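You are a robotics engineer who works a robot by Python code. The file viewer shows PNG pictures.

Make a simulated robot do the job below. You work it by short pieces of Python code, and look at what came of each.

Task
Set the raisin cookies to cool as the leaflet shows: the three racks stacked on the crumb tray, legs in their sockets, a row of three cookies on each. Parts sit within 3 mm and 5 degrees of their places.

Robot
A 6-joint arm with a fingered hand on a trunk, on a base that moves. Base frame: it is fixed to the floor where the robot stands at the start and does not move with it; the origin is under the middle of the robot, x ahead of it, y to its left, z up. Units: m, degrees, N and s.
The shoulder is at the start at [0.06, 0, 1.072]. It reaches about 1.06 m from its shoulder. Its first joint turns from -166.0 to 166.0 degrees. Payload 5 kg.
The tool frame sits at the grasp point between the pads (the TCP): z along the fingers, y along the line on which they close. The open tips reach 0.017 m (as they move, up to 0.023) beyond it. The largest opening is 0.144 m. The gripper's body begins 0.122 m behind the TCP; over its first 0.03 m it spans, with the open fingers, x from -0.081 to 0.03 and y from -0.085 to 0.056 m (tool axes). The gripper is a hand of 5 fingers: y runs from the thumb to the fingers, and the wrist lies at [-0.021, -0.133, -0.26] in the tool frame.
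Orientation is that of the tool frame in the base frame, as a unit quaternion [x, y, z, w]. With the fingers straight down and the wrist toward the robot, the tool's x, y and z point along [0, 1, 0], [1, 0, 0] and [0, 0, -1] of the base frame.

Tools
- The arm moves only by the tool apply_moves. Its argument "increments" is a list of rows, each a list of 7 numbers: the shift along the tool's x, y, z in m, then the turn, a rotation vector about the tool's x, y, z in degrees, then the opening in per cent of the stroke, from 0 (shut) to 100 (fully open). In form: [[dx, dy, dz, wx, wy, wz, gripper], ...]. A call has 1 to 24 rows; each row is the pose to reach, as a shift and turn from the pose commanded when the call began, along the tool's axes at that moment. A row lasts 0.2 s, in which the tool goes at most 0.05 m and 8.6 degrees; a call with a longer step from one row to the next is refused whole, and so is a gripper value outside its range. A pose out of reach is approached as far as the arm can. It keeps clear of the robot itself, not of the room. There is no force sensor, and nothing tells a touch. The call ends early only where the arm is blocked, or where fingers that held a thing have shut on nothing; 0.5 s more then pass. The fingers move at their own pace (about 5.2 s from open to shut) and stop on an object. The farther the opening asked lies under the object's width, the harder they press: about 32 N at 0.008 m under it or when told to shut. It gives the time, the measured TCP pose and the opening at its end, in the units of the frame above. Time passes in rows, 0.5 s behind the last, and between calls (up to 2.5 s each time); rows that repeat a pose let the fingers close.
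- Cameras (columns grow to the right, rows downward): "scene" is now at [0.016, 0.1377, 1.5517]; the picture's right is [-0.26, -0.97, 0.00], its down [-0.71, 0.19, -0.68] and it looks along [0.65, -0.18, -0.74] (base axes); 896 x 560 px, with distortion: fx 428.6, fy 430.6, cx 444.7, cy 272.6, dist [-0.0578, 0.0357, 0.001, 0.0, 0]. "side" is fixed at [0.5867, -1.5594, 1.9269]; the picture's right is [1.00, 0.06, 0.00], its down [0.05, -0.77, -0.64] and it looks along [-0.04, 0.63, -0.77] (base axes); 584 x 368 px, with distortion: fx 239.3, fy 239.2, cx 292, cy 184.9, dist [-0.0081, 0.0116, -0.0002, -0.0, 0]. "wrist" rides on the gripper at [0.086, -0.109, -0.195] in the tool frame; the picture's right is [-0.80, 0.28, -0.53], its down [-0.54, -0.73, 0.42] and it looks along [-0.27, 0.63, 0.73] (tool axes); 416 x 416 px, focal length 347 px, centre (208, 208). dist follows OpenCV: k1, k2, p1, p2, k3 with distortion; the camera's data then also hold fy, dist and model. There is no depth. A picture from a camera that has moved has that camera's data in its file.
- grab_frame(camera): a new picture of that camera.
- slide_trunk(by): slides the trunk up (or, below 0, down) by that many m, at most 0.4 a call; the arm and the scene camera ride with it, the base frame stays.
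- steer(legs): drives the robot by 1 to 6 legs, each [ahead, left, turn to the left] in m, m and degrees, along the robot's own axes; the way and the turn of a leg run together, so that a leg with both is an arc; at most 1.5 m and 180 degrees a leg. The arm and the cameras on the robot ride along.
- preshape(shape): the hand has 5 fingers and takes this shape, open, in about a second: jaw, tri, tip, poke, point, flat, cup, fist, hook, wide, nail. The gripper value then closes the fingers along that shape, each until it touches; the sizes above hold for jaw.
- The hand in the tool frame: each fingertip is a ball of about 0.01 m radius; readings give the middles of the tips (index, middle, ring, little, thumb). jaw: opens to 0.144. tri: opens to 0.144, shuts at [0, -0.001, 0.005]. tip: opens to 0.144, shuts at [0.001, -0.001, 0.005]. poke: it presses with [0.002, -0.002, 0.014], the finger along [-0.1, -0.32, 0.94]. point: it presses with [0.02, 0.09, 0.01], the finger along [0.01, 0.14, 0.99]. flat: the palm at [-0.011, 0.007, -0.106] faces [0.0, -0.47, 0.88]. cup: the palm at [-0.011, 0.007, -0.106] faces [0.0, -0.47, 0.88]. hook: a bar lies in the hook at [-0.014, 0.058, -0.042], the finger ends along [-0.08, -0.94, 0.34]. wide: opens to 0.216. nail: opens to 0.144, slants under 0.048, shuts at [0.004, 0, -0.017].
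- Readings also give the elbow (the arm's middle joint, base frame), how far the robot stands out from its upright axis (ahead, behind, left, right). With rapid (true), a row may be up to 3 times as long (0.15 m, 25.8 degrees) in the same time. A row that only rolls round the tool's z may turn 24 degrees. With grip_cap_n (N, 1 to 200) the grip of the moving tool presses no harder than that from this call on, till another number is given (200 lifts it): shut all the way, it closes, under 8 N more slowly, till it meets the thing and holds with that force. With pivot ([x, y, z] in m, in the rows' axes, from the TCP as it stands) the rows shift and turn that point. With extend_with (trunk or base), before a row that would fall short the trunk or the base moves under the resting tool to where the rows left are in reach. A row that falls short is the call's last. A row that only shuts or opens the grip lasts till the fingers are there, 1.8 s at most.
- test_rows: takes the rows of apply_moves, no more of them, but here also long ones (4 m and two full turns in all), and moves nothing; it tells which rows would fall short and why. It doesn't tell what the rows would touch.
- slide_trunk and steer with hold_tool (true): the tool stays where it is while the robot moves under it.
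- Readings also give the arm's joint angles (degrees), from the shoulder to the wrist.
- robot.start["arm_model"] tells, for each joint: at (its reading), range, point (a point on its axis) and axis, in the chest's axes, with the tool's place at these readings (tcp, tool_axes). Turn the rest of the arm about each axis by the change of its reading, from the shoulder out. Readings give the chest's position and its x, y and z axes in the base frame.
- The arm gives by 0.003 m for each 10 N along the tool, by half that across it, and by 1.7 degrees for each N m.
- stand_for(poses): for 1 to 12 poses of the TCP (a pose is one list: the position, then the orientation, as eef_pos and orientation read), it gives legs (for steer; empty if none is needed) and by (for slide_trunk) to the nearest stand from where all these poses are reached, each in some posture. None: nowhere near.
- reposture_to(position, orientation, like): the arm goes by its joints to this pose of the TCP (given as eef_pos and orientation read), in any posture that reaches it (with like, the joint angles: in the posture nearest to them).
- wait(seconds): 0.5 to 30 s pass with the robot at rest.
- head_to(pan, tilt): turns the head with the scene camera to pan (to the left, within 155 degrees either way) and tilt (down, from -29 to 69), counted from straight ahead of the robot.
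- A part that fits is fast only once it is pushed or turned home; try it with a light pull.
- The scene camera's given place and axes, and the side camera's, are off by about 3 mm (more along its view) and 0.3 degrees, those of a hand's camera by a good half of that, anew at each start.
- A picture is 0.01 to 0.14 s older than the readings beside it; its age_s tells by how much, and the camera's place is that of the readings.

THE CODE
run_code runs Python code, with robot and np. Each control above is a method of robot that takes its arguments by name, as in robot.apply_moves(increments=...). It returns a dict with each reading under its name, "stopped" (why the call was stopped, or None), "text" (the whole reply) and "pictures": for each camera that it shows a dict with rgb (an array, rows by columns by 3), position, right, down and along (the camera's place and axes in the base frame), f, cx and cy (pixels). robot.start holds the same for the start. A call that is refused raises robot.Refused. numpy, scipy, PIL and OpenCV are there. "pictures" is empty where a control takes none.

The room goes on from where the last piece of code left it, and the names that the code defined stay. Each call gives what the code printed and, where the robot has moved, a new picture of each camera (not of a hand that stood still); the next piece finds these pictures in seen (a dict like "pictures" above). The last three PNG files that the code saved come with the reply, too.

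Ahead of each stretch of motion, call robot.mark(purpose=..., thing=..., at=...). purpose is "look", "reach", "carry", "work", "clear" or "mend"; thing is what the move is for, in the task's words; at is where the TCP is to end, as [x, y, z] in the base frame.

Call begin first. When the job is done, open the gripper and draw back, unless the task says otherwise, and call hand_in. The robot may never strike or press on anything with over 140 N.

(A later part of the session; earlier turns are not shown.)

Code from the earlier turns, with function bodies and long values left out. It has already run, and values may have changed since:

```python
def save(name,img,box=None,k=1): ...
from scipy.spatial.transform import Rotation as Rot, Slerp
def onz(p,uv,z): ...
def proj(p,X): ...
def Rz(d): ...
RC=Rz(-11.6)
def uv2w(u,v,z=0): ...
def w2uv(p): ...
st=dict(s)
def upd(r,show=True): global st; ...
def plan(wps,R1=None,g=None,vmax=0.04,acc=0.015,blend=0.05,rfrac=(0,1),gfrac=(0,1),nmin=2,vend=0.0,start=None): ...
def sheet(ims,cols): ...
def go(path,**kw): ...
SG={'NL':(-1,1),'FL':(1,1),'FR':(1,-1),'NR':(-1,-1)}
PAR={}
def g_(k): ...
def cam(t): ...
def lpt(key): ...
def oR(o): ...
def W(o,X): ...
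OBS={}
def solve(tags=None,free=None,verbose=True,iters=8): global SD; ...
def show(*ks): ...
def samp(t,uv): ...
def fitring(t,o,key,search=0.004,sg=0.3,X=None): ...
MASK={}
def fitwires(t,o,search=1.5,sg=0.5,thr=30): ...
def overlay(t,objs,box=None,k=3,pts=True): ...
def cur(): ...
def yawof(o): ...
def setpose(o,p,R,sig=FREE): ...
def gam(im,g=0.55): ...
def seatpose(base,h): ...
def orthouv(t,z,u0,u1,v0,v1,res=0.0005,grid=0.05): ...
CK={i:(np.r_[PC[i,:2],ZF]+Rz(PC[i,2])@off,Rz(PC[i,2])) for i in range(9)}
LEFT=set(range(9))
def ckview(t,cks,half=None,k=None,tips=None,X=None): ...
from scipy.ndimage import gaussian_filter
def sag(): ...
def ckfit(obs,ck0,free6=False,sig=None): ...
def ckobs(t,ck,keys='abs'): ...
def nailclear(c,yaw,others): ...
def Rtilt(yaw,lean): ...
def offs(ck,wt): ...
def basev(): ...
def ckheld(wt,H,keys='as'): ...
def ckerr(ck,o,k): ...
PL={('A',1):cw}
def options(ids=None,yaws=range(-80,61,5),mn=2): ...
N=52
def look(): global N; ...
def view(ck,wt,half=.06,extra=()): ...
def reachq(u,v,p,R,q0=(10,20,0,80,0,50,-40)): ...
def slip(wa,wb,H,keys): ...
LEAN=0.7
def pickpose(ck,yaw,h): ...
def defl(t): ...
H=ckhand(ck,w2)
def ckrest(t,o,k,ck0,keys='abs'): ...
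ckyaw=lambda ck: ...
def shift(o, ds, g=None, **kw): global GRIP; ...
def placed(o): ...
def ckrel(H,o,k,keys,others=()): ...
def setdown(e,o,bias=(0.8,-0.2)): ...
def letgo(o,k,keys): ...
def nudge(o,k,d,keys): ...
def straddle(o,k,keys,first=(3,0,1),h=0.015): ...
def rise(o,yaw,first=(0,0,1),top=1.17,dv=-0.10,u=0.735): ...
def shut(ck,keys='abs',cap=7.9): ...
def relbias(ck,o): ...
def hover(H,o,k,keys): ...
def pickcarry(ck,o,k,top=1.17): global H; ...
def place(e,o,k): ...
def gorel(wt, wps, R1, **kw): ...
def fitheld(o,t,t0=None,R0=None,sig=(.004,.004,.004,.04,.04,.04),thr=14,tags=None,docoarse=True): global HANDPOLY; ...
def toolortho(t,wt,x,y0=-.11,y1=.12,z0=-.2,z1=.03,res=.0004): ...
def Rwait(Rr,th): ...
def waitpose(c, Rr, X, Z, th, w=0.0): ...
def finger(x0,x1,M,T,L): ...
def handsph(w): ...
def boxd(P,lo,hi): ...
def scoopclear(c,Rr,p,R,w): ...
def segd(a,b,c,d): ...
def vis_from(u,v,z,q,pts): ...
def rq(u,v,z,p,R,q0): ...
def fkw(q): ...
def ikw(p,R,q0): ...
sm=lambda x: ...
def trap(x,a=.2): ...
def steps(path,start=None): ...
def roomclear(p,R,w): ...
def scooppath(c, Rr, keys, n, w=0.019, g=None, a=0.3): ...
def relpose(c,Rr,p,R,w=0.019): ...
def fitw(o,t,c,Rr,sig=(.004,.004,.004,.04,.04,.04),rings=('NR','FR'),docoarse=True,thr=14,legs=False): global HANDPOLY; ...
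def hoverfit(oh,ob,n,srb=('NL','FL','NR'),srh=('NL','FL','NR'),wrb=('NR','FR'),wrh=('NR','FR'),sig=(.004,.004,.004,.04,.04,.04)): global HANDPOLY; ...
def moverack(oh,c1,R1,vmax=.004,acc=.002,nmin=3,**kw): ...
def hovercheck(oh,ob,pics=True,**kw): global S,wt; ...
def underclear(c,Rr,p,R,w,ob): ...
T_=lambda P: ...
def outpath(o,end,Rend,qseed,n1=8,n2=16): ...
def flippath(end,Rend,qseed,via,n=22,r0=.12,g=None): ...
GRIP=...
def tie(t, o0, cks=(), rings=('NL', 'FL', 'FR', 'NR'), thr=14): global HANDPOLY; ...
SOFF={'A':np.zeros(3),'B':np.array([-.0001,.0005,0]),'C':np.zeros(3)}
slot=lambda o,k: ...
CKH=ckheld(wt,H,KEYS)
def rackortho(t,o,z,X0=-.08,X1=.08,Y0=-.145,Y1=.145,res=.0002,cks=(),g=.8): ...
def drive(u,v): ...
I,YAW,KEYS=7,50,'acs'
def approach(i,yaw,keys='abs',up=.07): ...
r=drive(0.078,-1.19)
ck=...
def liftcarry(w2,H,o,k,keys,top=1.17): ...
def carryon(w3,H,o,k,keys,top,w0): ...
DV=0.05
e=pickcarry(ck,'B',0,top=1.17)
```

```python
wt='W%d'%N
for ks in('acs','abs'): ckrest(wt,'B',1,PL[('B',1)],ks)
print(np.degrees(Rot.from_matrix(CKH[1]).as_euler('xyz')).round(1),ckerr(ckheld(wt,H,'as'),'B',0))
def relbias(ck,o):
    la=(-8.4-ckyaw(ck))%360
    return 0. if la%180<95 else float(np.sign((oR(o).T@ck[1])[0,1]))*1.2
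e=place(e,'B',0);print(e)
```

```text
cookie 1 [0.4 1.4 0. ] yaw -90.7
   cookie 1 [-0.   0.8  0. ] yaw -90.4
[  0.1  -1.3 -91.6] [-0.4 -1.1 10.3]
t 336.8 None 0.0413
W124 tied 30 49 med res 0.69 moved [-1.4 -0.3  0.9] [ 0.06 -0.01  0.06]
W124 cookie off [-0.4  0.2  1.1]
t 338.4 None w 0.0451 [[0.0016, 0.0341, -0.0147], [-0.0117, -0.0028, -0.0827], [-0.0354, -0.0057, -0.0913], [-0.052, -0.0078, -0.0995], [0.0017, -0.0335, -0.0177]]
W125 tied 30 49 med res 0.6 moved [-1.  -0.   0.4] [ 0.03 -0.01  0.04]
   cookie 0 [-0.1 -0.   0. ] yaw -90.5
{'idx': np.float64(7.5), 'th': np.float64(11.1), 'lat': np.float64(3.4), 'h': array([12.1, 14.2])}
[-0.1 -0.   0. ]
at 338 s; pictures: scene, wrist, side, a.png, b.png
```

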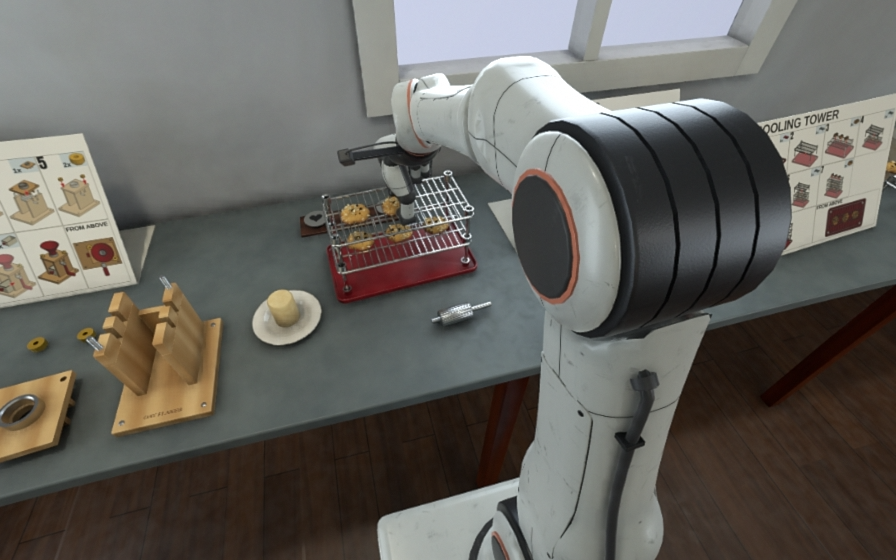

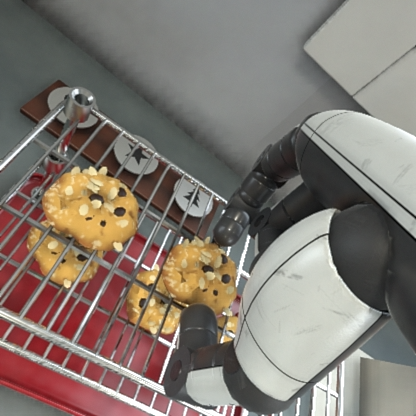

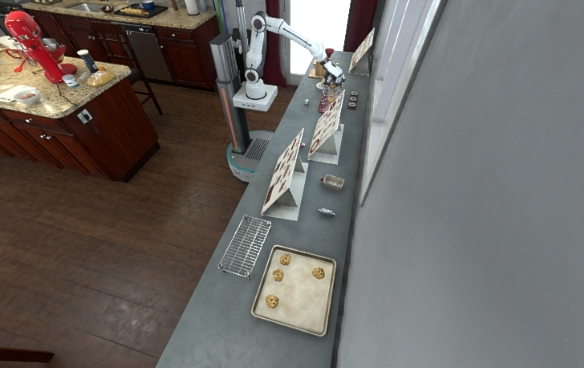

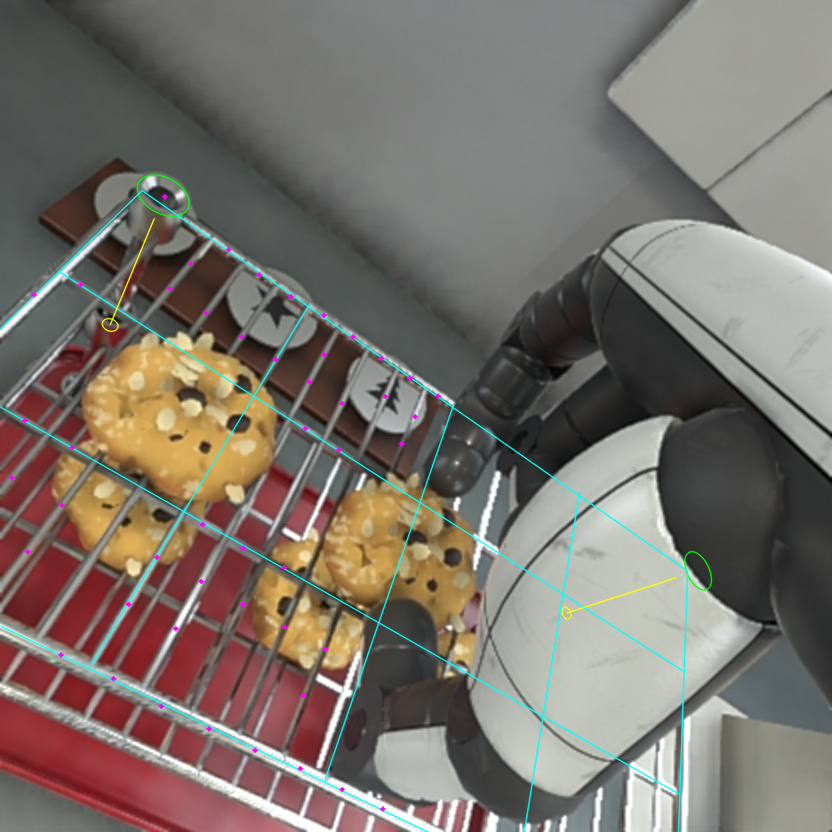

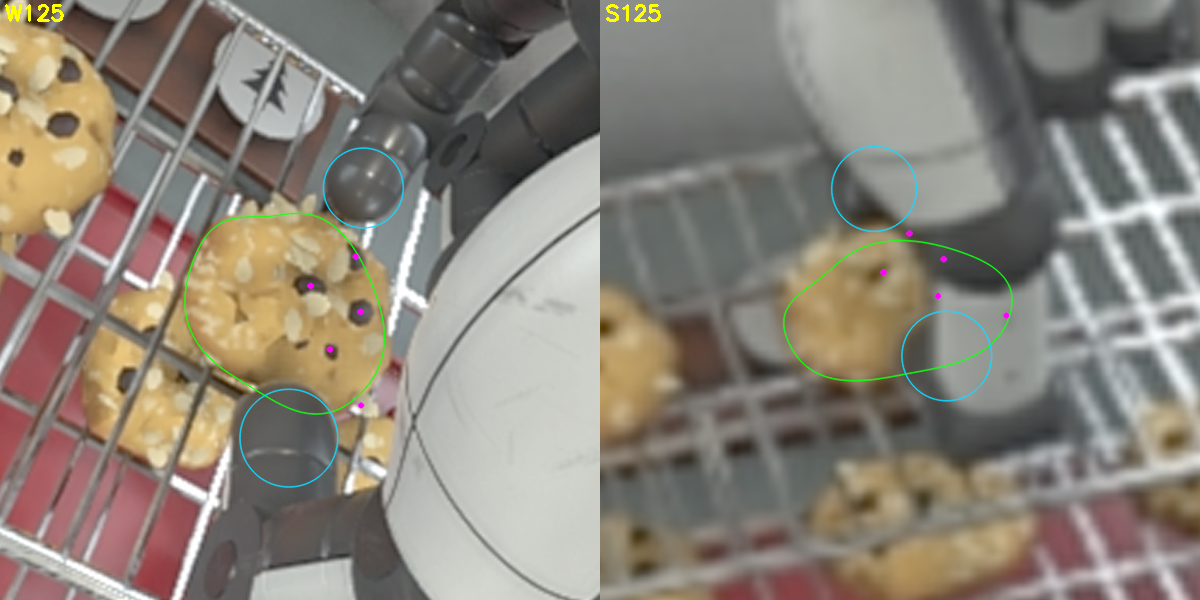

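```python
def wirephase(t,o,Xs,Y0,Y1,k=1):
    Y=np.arange(Y0,Y1,.0002);P=np.array([[[x,y,0] for y in Y] for x in Xs]);uv=proj(cam(t),W(o,P.reshape(-1,3))).reshape(len(Xs),-1,2);pr=samp(t,uv).mean(0)
    pr=(pr-gaussian_filter(pr,60))*np.hanning(len(Y));z=(pr*np.exp(2j*np.pi*k*Y/g_('s'))).sum();return round(np.angle(z)/2/np.pi/k*g_('s')*1000,2),round(abs(z)/len(Y)*4,1)
for t in('S123','S124','S125'):
    print(t,'A',wirephase(t,'A',np.linspace(-.066,-.035,12),-.11,.11),'B right',wirephase(t,'B',np.linspace(.028,.064,12),-.115,-.04),'B left',wirephase(t,'B',np.linspace(.04,.066,12),.04,.118),'B near',wirephase(t,'B',np.linspace(-.066,-.03,12),-.115,-.02))
for t in('S114','S115','S102'):
    print(t,'A',wirephase(t,'A',np.linspace(-.066,-.035,12),-.03,.11),'B',wirephase(t,'B',np.linspace(.04,.066,12),-.07,.11))
for t in('W123','W124','W125'):
    for ks in('acs','abs','abcs'): ckrest(t,'B',1,PL[('B',1)],ks)
save('a.png',rackortho('W125','B',0,Y0=-0.04,res=.00017));save('b.png',rackortho('S125','B',0,res=.00025))
```

```text
S123 A (np.float64(-0.63), np.float64(28.9)) B right (np.float64(-0.08), np.float64(54.7)) B left (np.float64(0.38), np.float64(2.5)) B near (np.float64(-0.35), np.float64(43.9))
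S124 A (np.float64(-0.62), np.float64(26.9)) B right (np.float64(-0.07), np.float64(49.0)) B left (np.float64(0.33), np.float64(2.7)) B near (np.float64(-0.29), np.float64(43.8))
S125 A (np.float64(-0.67), np.float64(27.8)) B right (np.float64(-0.11), np.float64(51.5)) B left (np.float64(0.31), np.float64(2.8)) B near (np.float64(-0.34), np.float64(45.1))
S114 A (np.float64(-1.13), np.float64(32.0)) B (np.float64(-0.81), np.float64(17.3))
S115 A (np.float64(-0.92), np.float64(41.4)) B (np.float64(-0.56), np.float64(32.3))
S102 A (np.float64(-1.17), np.float64(33.7)) B (np.float64(-0.79), np.float64(18.2))
   cookie 1 [0.4 1.4 0. ] yaw -90.7
   cookie 1 [-0.   0.8  0. ] yaw -90.4
   cookie 1 [0.4 1.3 0. ] yaw -91.6
   cookie 1 [0.7 1.2 0. ] yaw -91.7
   cookie 1 [1.  0.7 0. ] yaw -91.8
   cookie 1 [1.2 1.  0. ] yaw -92.4
   cookie 1 [0.8 1.2 0. ] yaw -91.7
   cookie 1 [1.1 0.7 0. ] yaw -91.8
   cookie 1 [1.3 1.1 0. ] yaw -92.3
at 338 s; pictures: a.png, b.png
```

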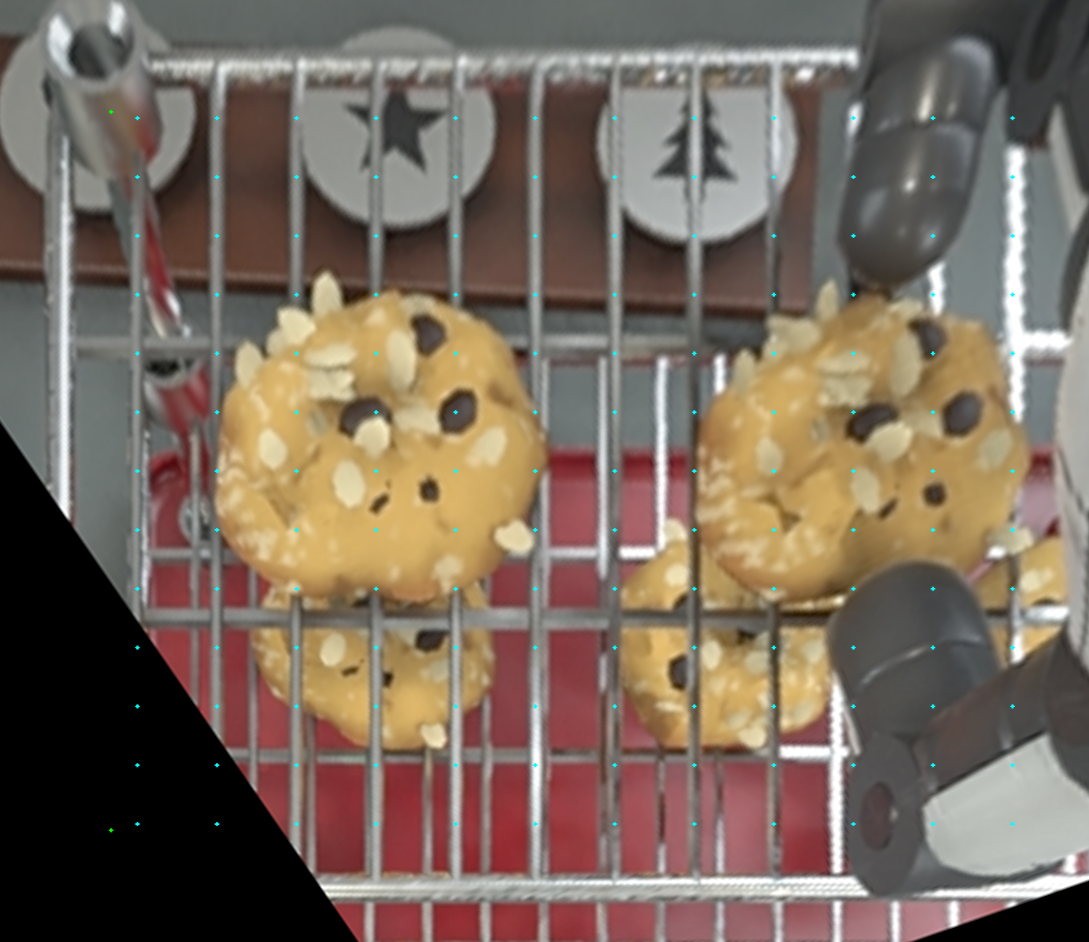

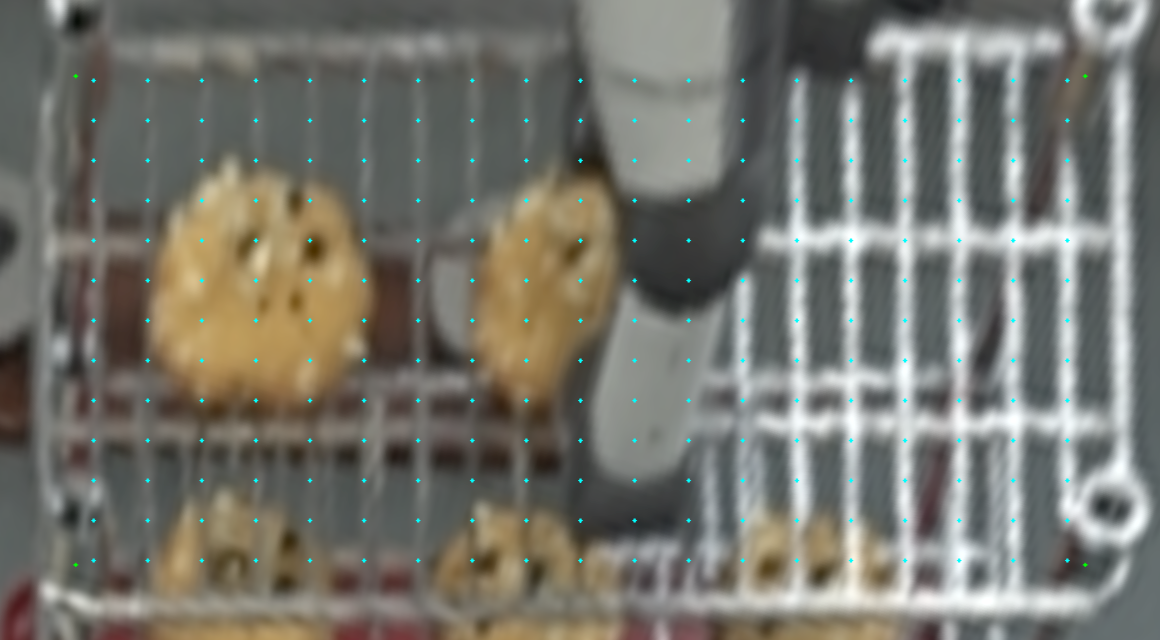

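```python
cS,RS=seatpose('A',-0.0104);dB=cS+RS@[.0003,-.0009,0]-PAR['o_B'][:3];setpose('B',cS+RS@[.0003,-.0009,0],RS);SOFF['B']=np.array([-.0001,.0003,0])
for k in(0,1): PL[('B',k)]=(PL[('B',k)][0]+dB,PL[('B',k)][1])
options(yaws=range(-120,71,5),mn=-3)
c6=CK[6]
for _ in range(2): c6=ckfit(ckobs('W117',c6,'abcs'),c6)
print((c6[0]-CK[6][0])*1000,ckyaw(c6))
for y in(-75,-85,-95,-105):
    p,R=pickpose(CK[6],y,0.8697);print(y,nailclear(CK[6][0],y,LEFT-{6}),roomclear(p,R,.03)['wall'],[reachq(.07,v,p,R) for v in(-.8,-.95)])
save('a.png',gam(orthouv('W117',0.864,0.86,1.02,-1.1,-0.92,res=0.0002,grid=.02),.8))
```

```text
0 [ 0.752 -1.002] 
1 [ 0.739 -1.079] 35:(-2,11|308) 40:(2,7|313)
2 [ 0.746 -1.186] -120:(-2,16|291) -115:(-3,13|296) 30:(0,48|81) 35:(2,43|86) 40:(-1,39|91)
6 [ 0.909 -1.026] -70:(-2,50|315) 35:(9,50|60) 40:(10,50|65) 45:(7,50|70) 50:(5,50|75) 55:(3,50|80) 60:(1,50|85) 65:(0,50|90) 70:(-1,50|95)
[-0.5854  2.8142  0.0001] -29.232344698773577
-75 (-5, 50) 61 [(array([  9.,  54.,   0.,  58., -56.,  60.,  59.]), np.float64(0.0)), (array([ -3.,  52.,   0.,  61., -60.,  68.,  68.]), np.float64(0.0))]
-85 (-9, 50) 37 [(array([  8.,  58.,   0.,  50., -60.,  71.,  62.]), np.float64(0.0)), (array([ -4.,  57.,   0.,  52., -63.,  79.,  70.]), np.float64(0.0))]
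-95 (-10, 50) 15 [(array([  7.,  65.,   0.,  39., -63.,  85.,  63.]), np.float64(0.0)), (array([ -5.,  64.,   0.,  40., -67.,  93.,  70.]), np.float64(0.0))]
-105 (-11, 50) -4 [(array([  6.,  79.,   0.,  12., -71., 105.,  55.]), np.float64(0.007)), (array([ -5.,  79.,   0.,  12., -76., 116.,  59.]), np.float64(0.0009))]
at 338 s; pictures: a.png
```

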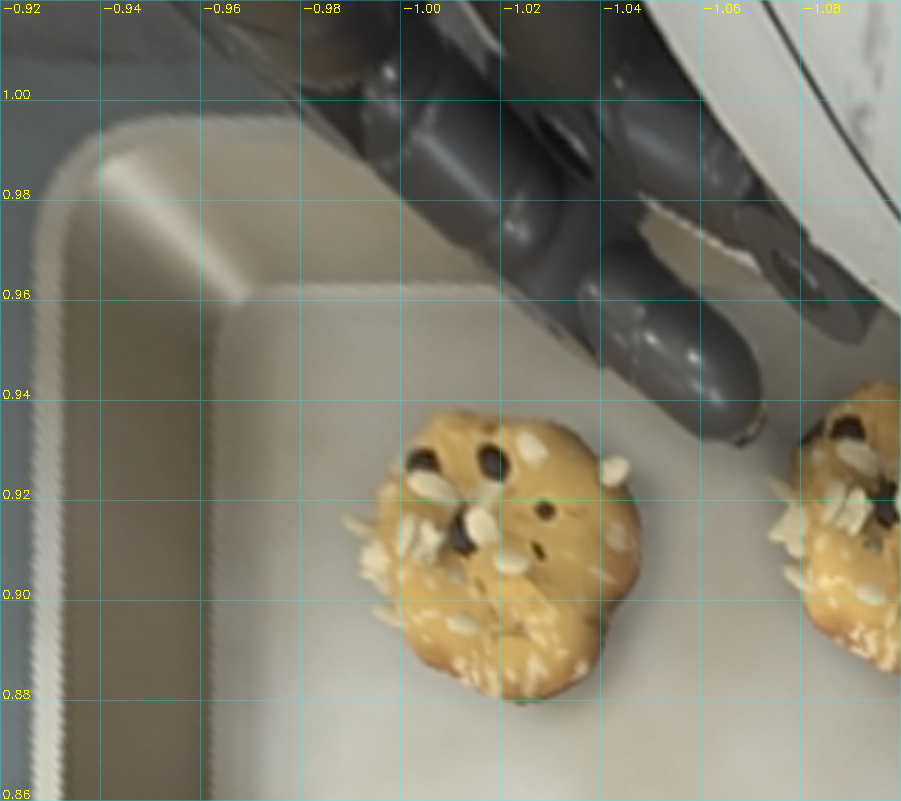

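```python
I,YAW,KEYS=6,50,'acs';CK[6]=(CK[6][0],Rz(-28))
wt=rise('B',YAW,first=(0.4,0,1),top=1.17,u=0.72,dv=0.06);S='S%d'%N
ims=[gam(ckview(t,[PL[('B',1)],PL[('B',0)]],X=slot('B',0),half=.13),.8) for t in(wt,S)];save('b.png',sheet(ims,2))
robot.mark(purpose='reach',thing='raisin cookie',at=pickpose(CK[I],YAW,.8697)[0].tolist())
print(wirephase(S,'B',np.linspace(.04,.066,12),-.07,.11));ckrest(S,'B',0,PL[('B',0)],'ac');ckrest(S,'B',1,PL[('B',1)],'ac')
```

```text
t 342.3 rows 17 pos [0.775, 0.1932, 1.167] err mm [ 1.7 -1.5 -2.4] rot err [ 0.12  0.19 -0.18] w 0.0451 q [6.7, 16.0, 0.0, 73.0, 7.7, 93.5, -100.3] chest [0.1315, 0.2644, 1.0519]
(np.float64(-0.65), np.float64(8.8))
   cookie 0 [-0.2  1.2  0. ] yaw -94.9
   cookie 1 [1. 2. 0.] yaw -96.5
at 342 s; pictures: scene, wrist, side, b.png
```

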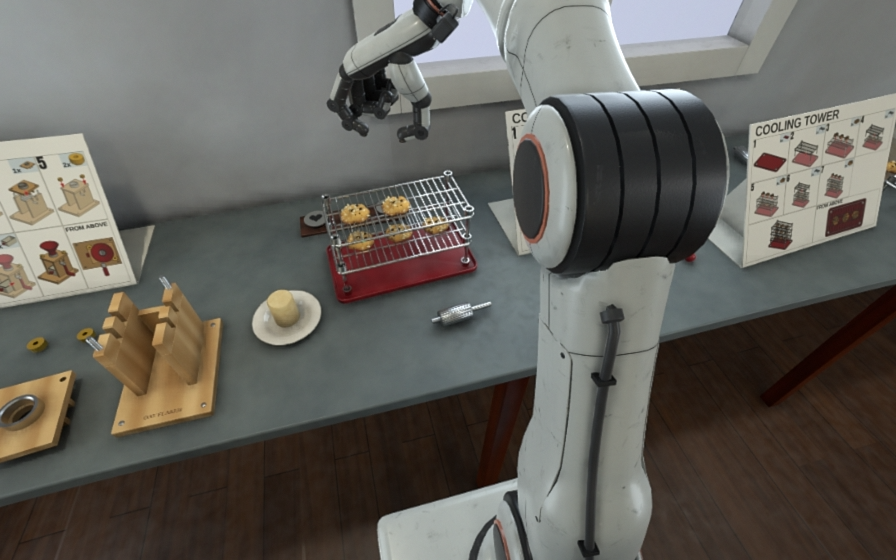

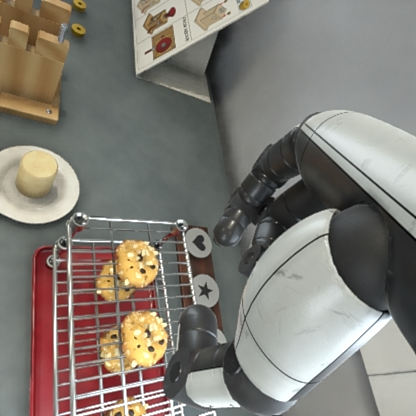

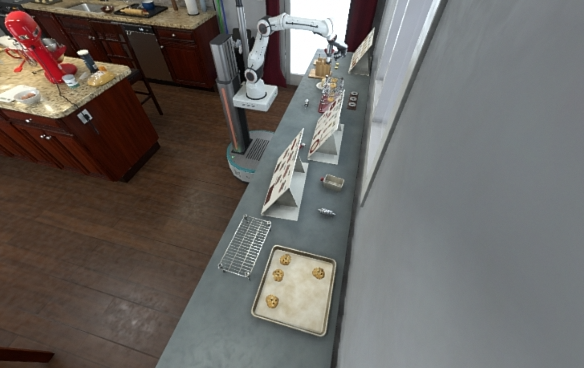

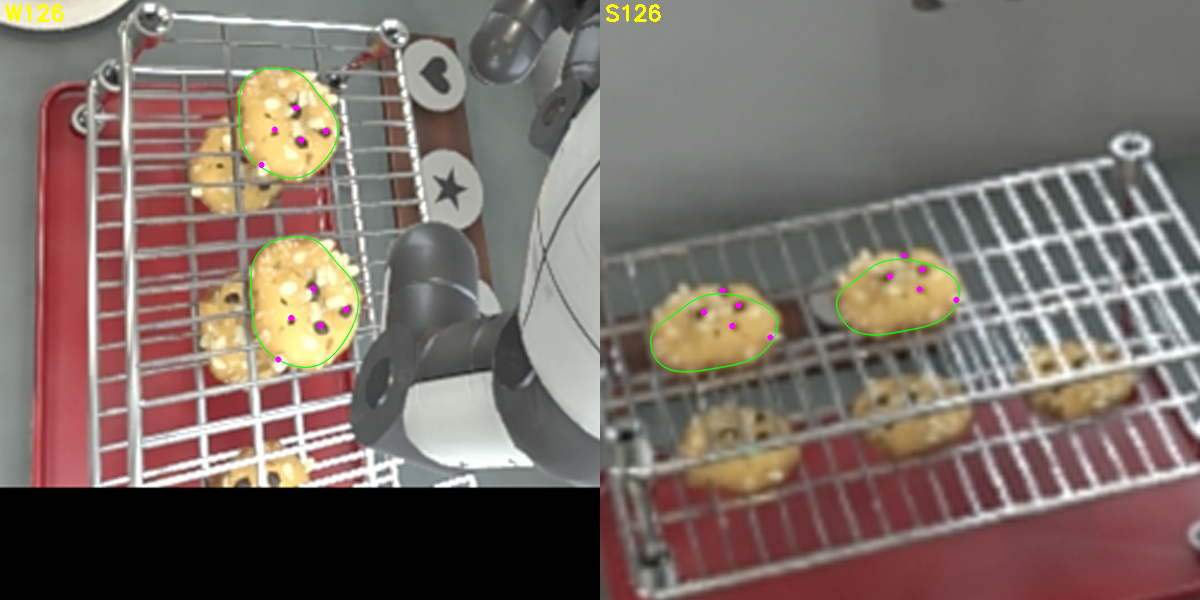

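```python
tie(wt,'B',list(PL.values()))
for k in(1,0): ckrest(wt,'B',k,PL[('B',k)],'abs')
r=drive(0.075,-1.11);print(basev())
if not r['stopped']: ck=approach(I,YAW,KEYS,up=.055)
```

```text
W126 tied 42 63 med res 0.59 moved [-0.6  0.6  0.9] [ 0.21 -0.03 -0.07]
   cookie 1 [ 0.4  1.  -0. ] yaw -90.3
   cookie 0 [-0.9  0.1 -0. ] yaw -89.0
{'stopped': None, 't': 349.1, 'eef_pos': [0.4858, -1.1911, 1.1666], 'orientation': [0.341, 0.94, 0.007, 0.0], 'grip_width': 0.0451, 'joint angles': [6.7, 16.0, 0.0, 73.0, 7.8, 93.5, -100.3], 'robot x, y, heading': [-0.1603, -1.1198, -11.9], 'chest position': [-0.1602, -1.1223, 1.0504]}
[ 0.0687 -1.1316]
t 352.7 rows 13 pos [0.6874, -1.1888, 0.8716] err mm [ 0.4 -1.  -0.9] rot err [0.08 0.23 0.13] w 0.0451 q [1.6, 61.3, 0.0, 41.8, 16.7, 75.2, -98.0] chest [-0.159, -1.1219, 1.0518]
W127 [0. 2. 0.] {'idx': np.float64(6.1), 'th': np.float64(14.4), 'lat': np.float64(2.2), 'h': array([25.3, 24.9])}
at 353 s; pictures: scene, wrist, side, a.png
```

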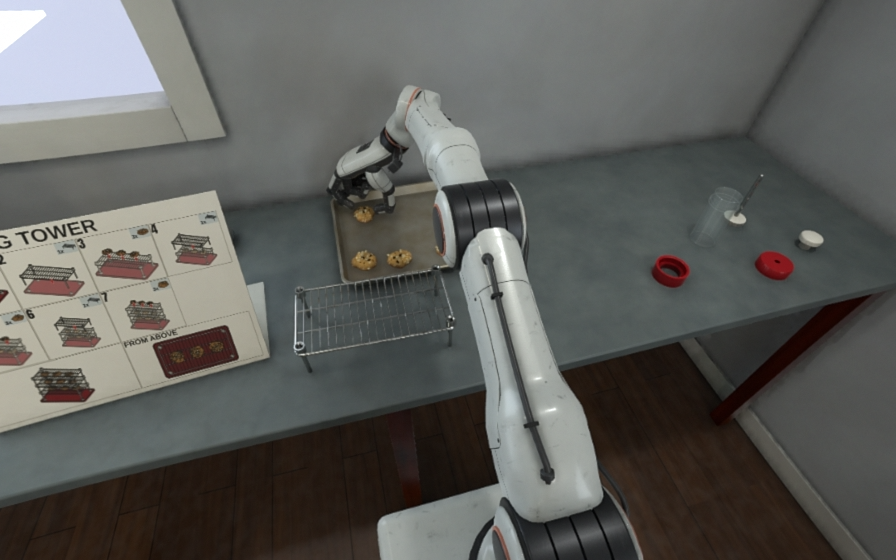

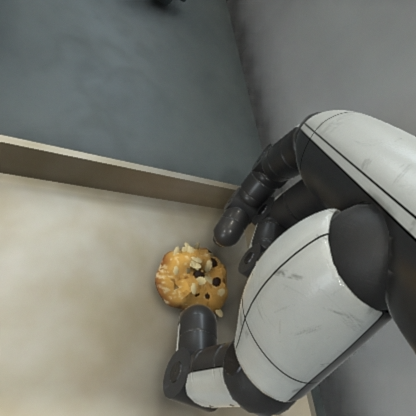

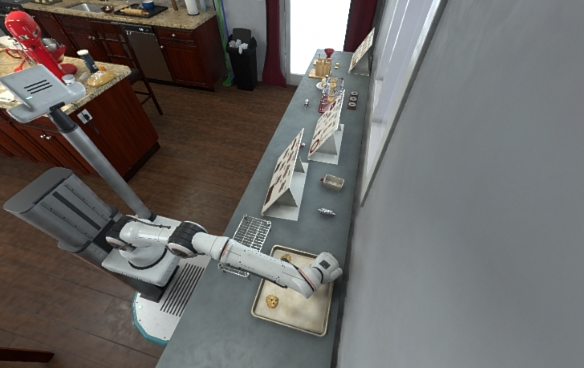

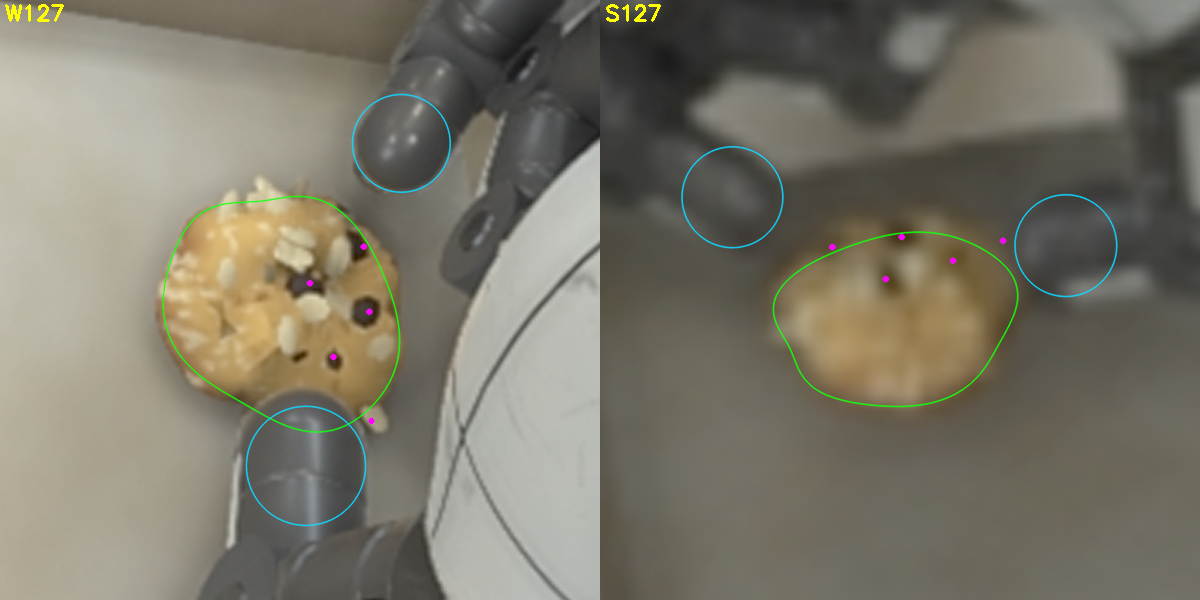

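```python
DV=0.03
e=pickcarry(ck,'B',-1,top=1.17)
```

```text
t 354.3 rows 6 pos [0.6854, -1.1858, 0.8574] err mm [-0.  -0.   5.9] rot err [-0.1  -0.4  -0.01] w 0.0453 q [1.3, 60.9, 0.0, 44.7, 18.6, 72.1, -98.6] chest [-0.1609, -1.1208, 1.0514]
W128 {'idx': np.float64(5.5), 'th': np.float64(12.8), 'lat': np.float64(-2.1), 'h': array([13.6, 13.3])} sag [0.9 0.4 5.8] [ 2.  -0.1  0. ]
t 355.4 None w 0.0425 [[0.0038, 0.0322, -0.0171], [-0.0118, -0.0062, -0.0744], [-0.0354, -0.0099, -0.085], [-0.0511, -0.0101, -0.0941], [0.0034, -0.0314, -0.0182]]
W129 {'idx': np.float64(5.2), 'th': np.float64(9.4), 'lat': np.float64(-2.0), 'h': array([12.9, 12.8])} [-0.5  1.   0. ] 0.0631
356.6 None 0.0417
slip px [[-1.3, -0.2], [-0.2, -0.6]]
t 359.7 rows 13 pos [0.5082, -1.2253, 1.1666] err mm [ 0.1  3.1 -1.9] rot err [ 0.09  0.3  -0.09] w 0.0413 q [-1.0, 5.4, 0.0, 86.3, -13.8, 59.6, -19.4] chest [-0.1614, -1.1206, 1.0513]
slip px [[-0.1, 0.0], [-0.0, -0.2]]
{'stopped': None, 't': 366.3, 'eef_pos': [0.7854, 0.0579, 1.1678], 'orientation': [0.764, 0.645, 0.003, 0.005], 'grip_width': 0.0419, 'joint angles': [-1.1, 5.1, 0.0, 86.7, -14.2, 59.1, -18.5], 'robot x, y, heading': [0.111, 0.1726, -13.0], 'chest position': [0.1178, 0.1707, 1.0511]}
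[0.0811 0.1909]
slip px [[-0.8, 1.0], [-0.1, 1.5]]
t 368.6 rows 9 pos [0.7846, 0.0952, 1.0119] err mm [ 0.2  0.4 -1.1] rot err [ 0.04 -0.11 -0.24] w 0.0414 q [-5.2, 7.2, 0.0, 106.1, -9.6, 33.4, -6.8] chest [0.1178, 0.1708, 1.0511]
W133 tied 41 63 med res 0.31 moved [-1.3 -0.3 -0.1] [0.02 0.01 0.04]
W133 cookie off [-1.  -0.1  8.8]
at 369 s; pictures: scene, wrist, side, a.png
```

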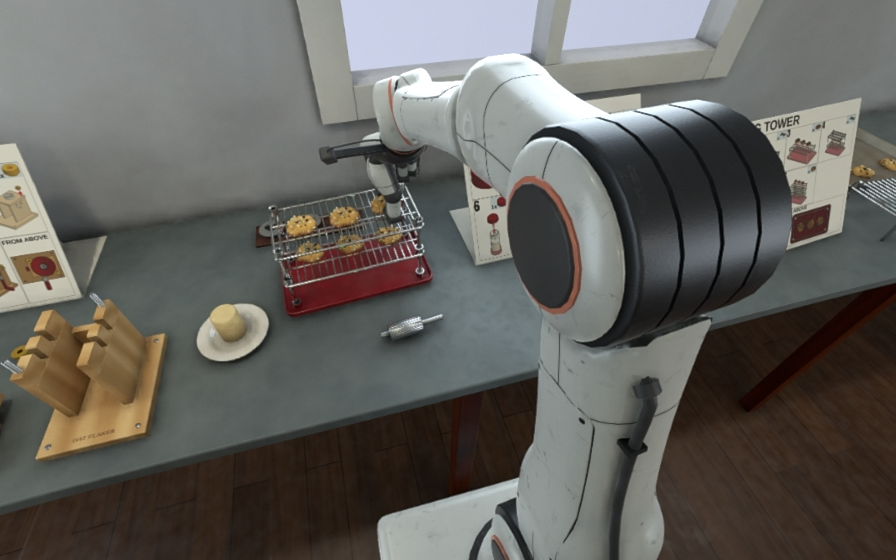

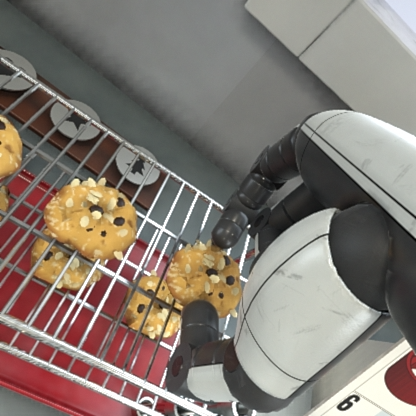

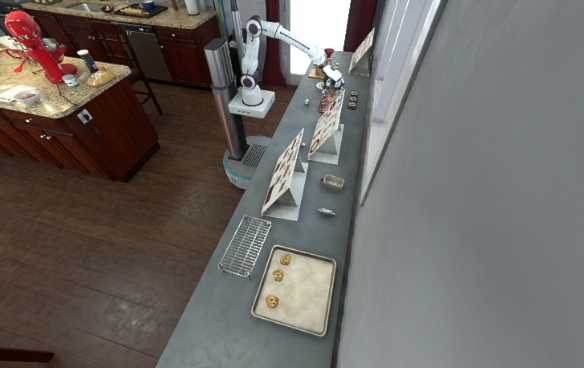

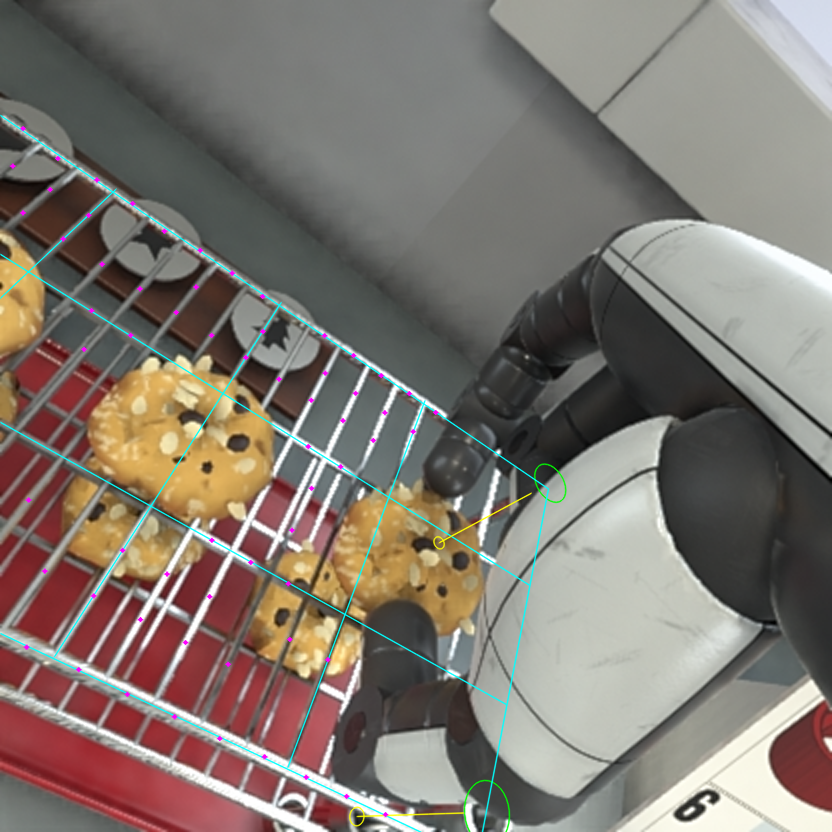

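```python
def relbias(ck,o):
    la=(-8.4-ckyaw(ck))%360
    return 0.6 if la%180<95 else float(np.sign((oR(o).T@ck[1])[0,1]))*1.2
print(np.degrees(Rot.from_matrix(CKH[1]).as_euler('xyz')).round(1))
e=place(e,'B',-1);print(e)
```

```text
[  0.   -0.5 -88.5]
t 369.7 None 0.0414
W134 tied 37 58 med res 0.38 moved [ 0.3  0.4 -0.5] [ 0.33 -0.15 -0.1 ]
W134 cookie off [ 0.2 -0.   0.2]
t 371.0 None w 0.0448 [[0.0016, 0.0343, -0.0162], [-0.0124, -0.0052, -0.0689], [-0.0343, -0.0111, -0.0821], [-0.0511, -0.012, -0.091], [0.0018, -0.0338, -0.0166]]
W135 tied 37 58 med res 0.43 moved [ 0.5  0.4 -0.7] [ 0.41 -0.24 -0.07]
   cookie -1 [-0.2  0.7  0. ] yaw -88.6
{'idx': np.float64(8.9), 'th': np.float64(10.1), 'lat': np.float64(1.2), 'h': array([12.3, 11.6])}
[-0.2  0.7  0. ]
at 371 s; pictures: scene, wrist, side, a.png, b.png
```

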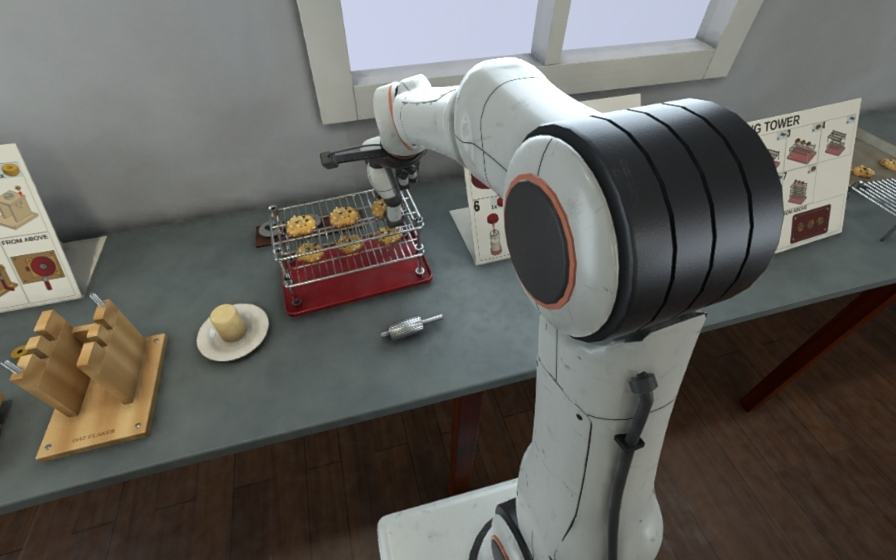

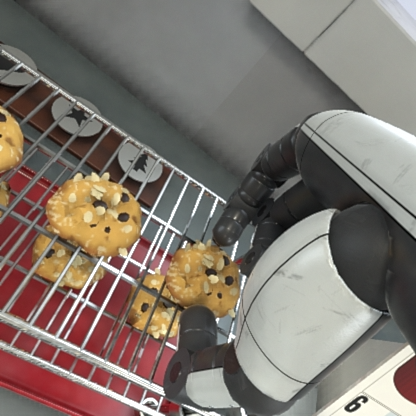

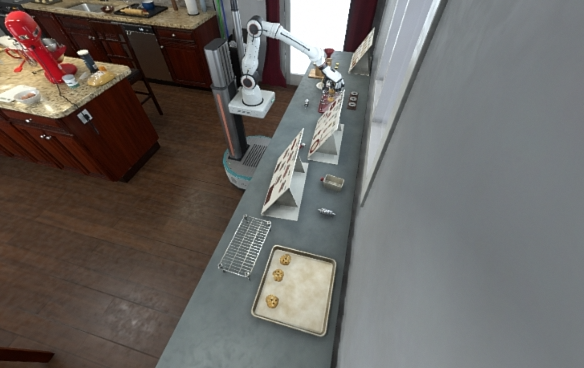

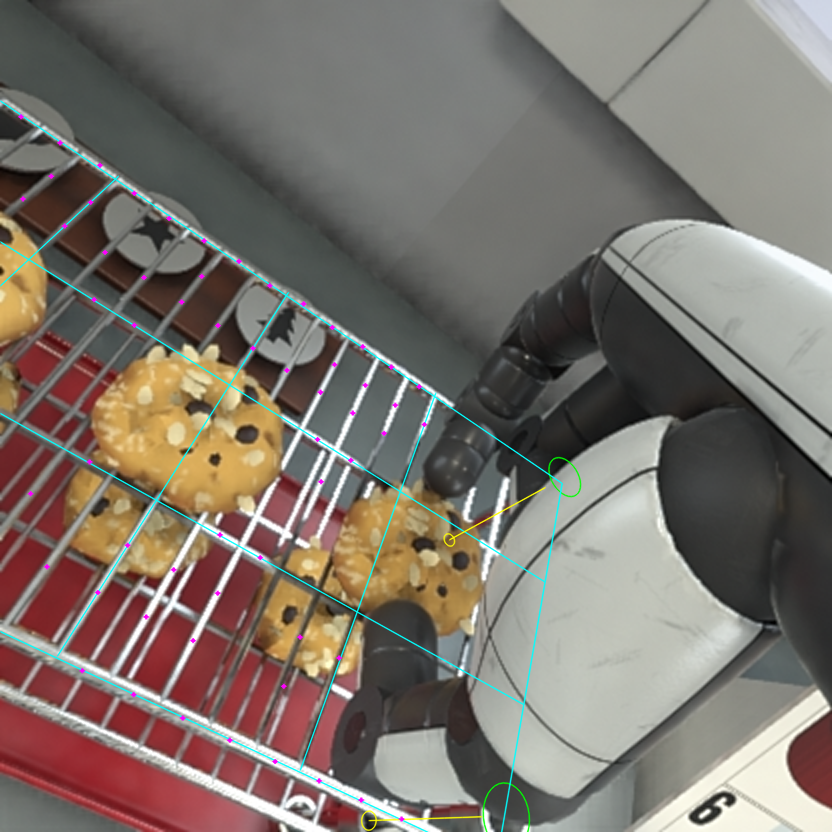

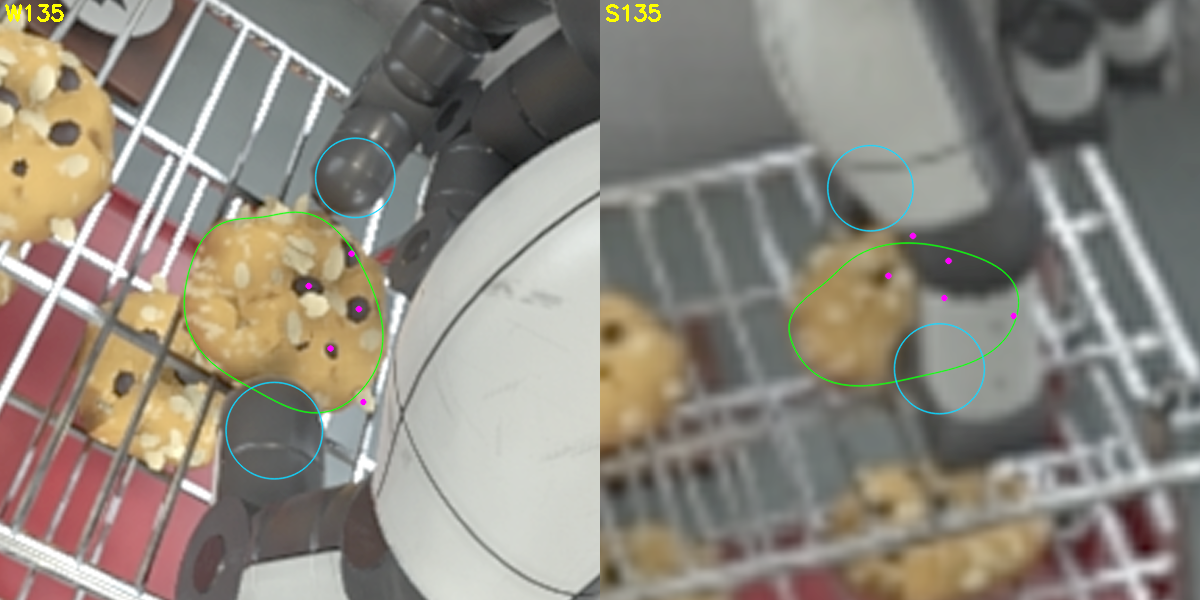

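```python
t='S127';P=np.array([onz(cam(t),uv,0.9415) for uv in[(300,346),(299,290),(436,269),(451,319)]]).reshape(4,3);print([w2uv(p).round(3) for p in P])
c=P.mean(0);d=(P[0]+P[1]-P[2]-P[3]);yw=np.degrees(np.arctan2(d[1],d[0]))-90;print(c,yw)
setpose('C',np.r_[c[:2],.9297],Rz(yw),[.01,.01,.004,.003,.003,.05]);tags=['S116','S117','S127','S53']
for t in tags: MASK[t]=[];OBS[t]={}
for sr in(.004,.003):
    for t in tags:
        for k in SG: fitring(t,'C',('ring',k),sr,.4)
        if sr<.004: fitwires(t,'C',1.3,.5,thr=20)
    solve(tags,['o_C'])
show('o_C');print(w2uv(PAR['o_C'][:3]))
save('a.png',overlay('S116',['C'],(230,240,450,390),5,pts=False));save('b.png',gam(orthouv('S116',0.861,0.33,0.75,-1.35,-0.7,res=0.0006),.7))
```

```text
[array([ 0.512, -0.874,  0.942]), array([ 0.634, -0.878,  0.942]), array([ 0.621, -1.13 ,  0.942]), array([ 0.502, -1.126,  0.942])]
[ 0.3542 -1.0954  0.9415] -14.304547595035004
rms {'S116': 0.67, 'S117': 0.49, 'S127': 2.96, 'S53': 3.49}
rms {'S116': 0.34, 'S117': 0.35, 'S127': 0.36, 'S53': 0.6}
o_C [  356.5  -1094.7    928.87     0.05     0.06   -14.16] +- [0.31 0.12 0.33 0.12 0.13 0.1 ]
[ 0.5693 -1.0007  0.9289]
at 371 s; pictures: a.png, b.png
```

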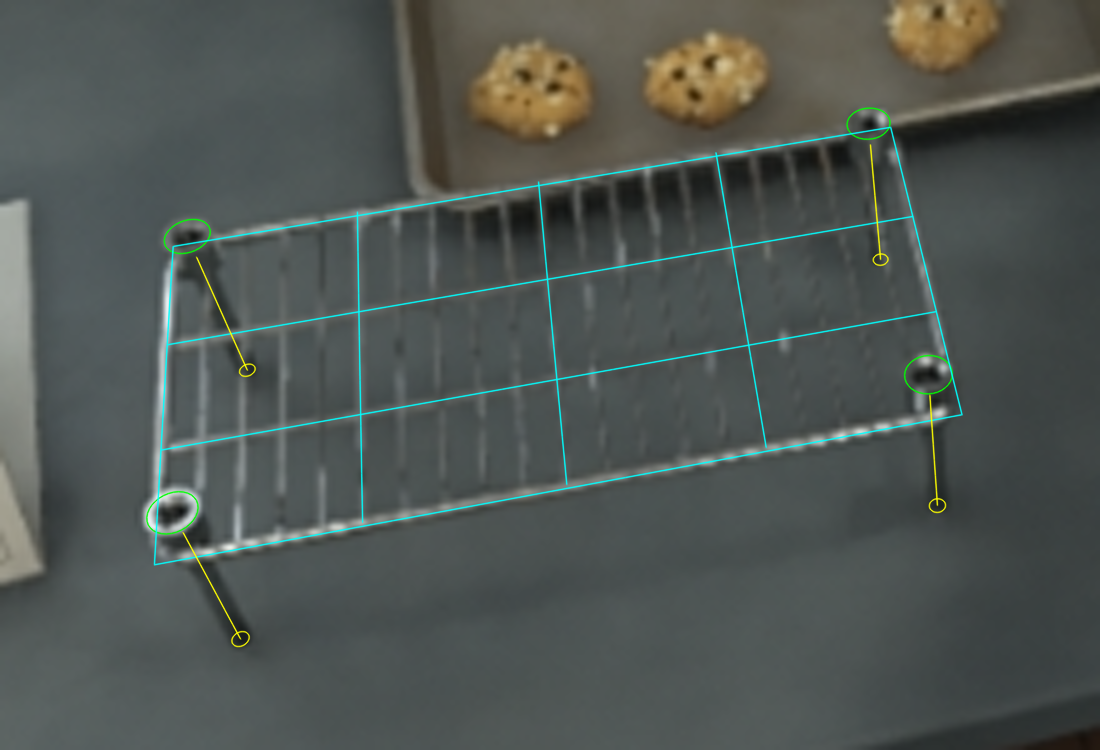

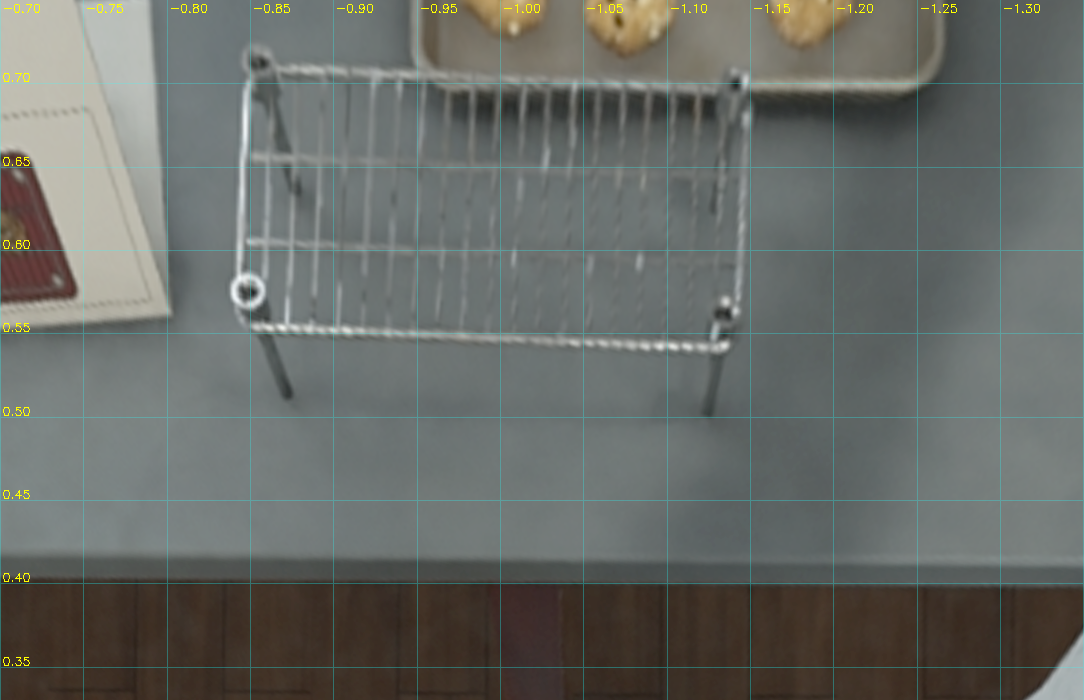

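```python
cC=np.r_[PAR['o_C'][:2],0.9295];RrC=Rz(yawof('C'));cS,RS=seatpose('B',0.012)
for u,v,z in[(.06,-.75,1.051),(-.03,-.78,1.051),(-.1,-.78,1.051),(-.03,-.78,.97)]:
    print(u,v,z);q=(20,10,0,90,0,40,140)
    for k,(p,R) in {'travel':waitpose(cC,RrC,-.095,.25,30,.02),'start':waitpose(cC,RrC,-.095,-.018,24,.02),'end':waitpose(cC,RrC,.016,-.0195,12,.02),'top':waitpose(cC+[0,0,.3],RrC,.016,-.0105,14)}.items():
        q,e=rq(u,v,z,p,R,q);print('   ',k,w2uv(p).round(3),q.round(0),round(e,3))
ringsB=[W('B',lpt(('ring',n))) for n in SG]
for u,v,z in[(.06,.6,1.051),(.06,.56,1.051)]:
    q=(20,10,0,90,0,40,140)
    for k,(p,R) in {'top':waitpose(np.r_[cS[:2],1.23],RS,.016,-.0105,14),'hover':waitpose(cS,RS,.016,-.0105,14),'out':waitpose(cS,RS,-.11,-.04,14,.02)}.items():
        q,e=rq(u,v,z,p,R,q);print(v,k,q.round(0),round(e,3),vis_from(u,v,z,q,ringsB))
```

```text
0.06 -0.75 1.051
    travel [ 0.478 -1.02   1.2  ] [ 50. -22.   0. 110. -10.  91. 104.] 0.0
    start [ 0.476 -1.02   0.932] [ 54. -12.   0. 144.  29.  42.  87.] 0.0
    end [ 0.583 -1.025  0.931] [ 46.   1.   0. 139.  67.  32.  63.] 0.0
    top [ 0.581 -1.025  1.23 ] [ 45. -18.   0. 110.  10.  71. 109.] 0.0
-0.03 -0.78 1.051
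    travel [ 0.478 -1.02   1.2  ] [ 36. -15.   0. 104. -11.  85. 120.] 0.0
    start [ 0.476 -1.02   0.932] [ 38.  -5.   0. 138.  28.  33. 106.] 0.0
    end [ 0.583 -1.025  0.931] [ 33.   8.   0. 130.  71.  23.  74.] 0.0
    top [ 0.581 -1.025  1.23 ] [ 33.  -9.   0. 103.   6.  63. 125.] 0.0
-0.1 -0.78 1.051
    travel [ 0.478 -1.02   1.2  ] [ 30.  -5.   0.  95. -13.  83. 127.] 0.0
    start [ 0.476 -1.02   0.932] [ 32.   3.   0. 128.  24.  31. 116.] 0.0
    end [ 0.583 -1.025  0.931] [ 28.  16.   0. 120.  64.  20.  87.] 0.0
    top [ 0.581 -1.025  1.23 ] [ 28.   0.   0.  92.   3.  61. 131.] 0.0
-0.03 -0.78 0.97
    travel [ 0.478 -1.02   1.2  ] [ 36. -12.   0.  90. -18.  99. 117.] 0.0
    start [ 0.476 -1.02   0.932] [ 38. -13.   0. 132.  14.  46. 115.] 0.0
    end [ 0.583 -1.025  0.931] [ 33.  -1.   0. 127.  42.  30. 102.] 0.0
    top [ 0.581 -1.025  1.23 ] [ 33.  -8.   0.  89.  -1.  76. 125.] 0.0
0.6 top [ 34.   9.   0.  83.   8.  69. 116.] 0.0 [58, 73, 22, 2]
0.6 hover [ 34.  10.   0.  99.  21.  50. 110.] 0.0 [60, 76, -28, 0]
0.6 out [ 44.  -3.   0. 117.  27.  52.  94.] 0.0 [55, 68, 37, 1]
0.56 top [ 30.   5.   0.  87.   6.  66. 121.] 0.0 [60, 73, 23, 5]
0.56 hover [ 30.   7.   0. 103.  20.  47. 115.] 0.0 [61, 75, -35, 2]
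0.56 out [ 40.  -7.   0. 122.  27.  49.  99.] 0.0 [57, 68, 40, -4]
at 371 s; pictures: none, as the robot has not moved
```

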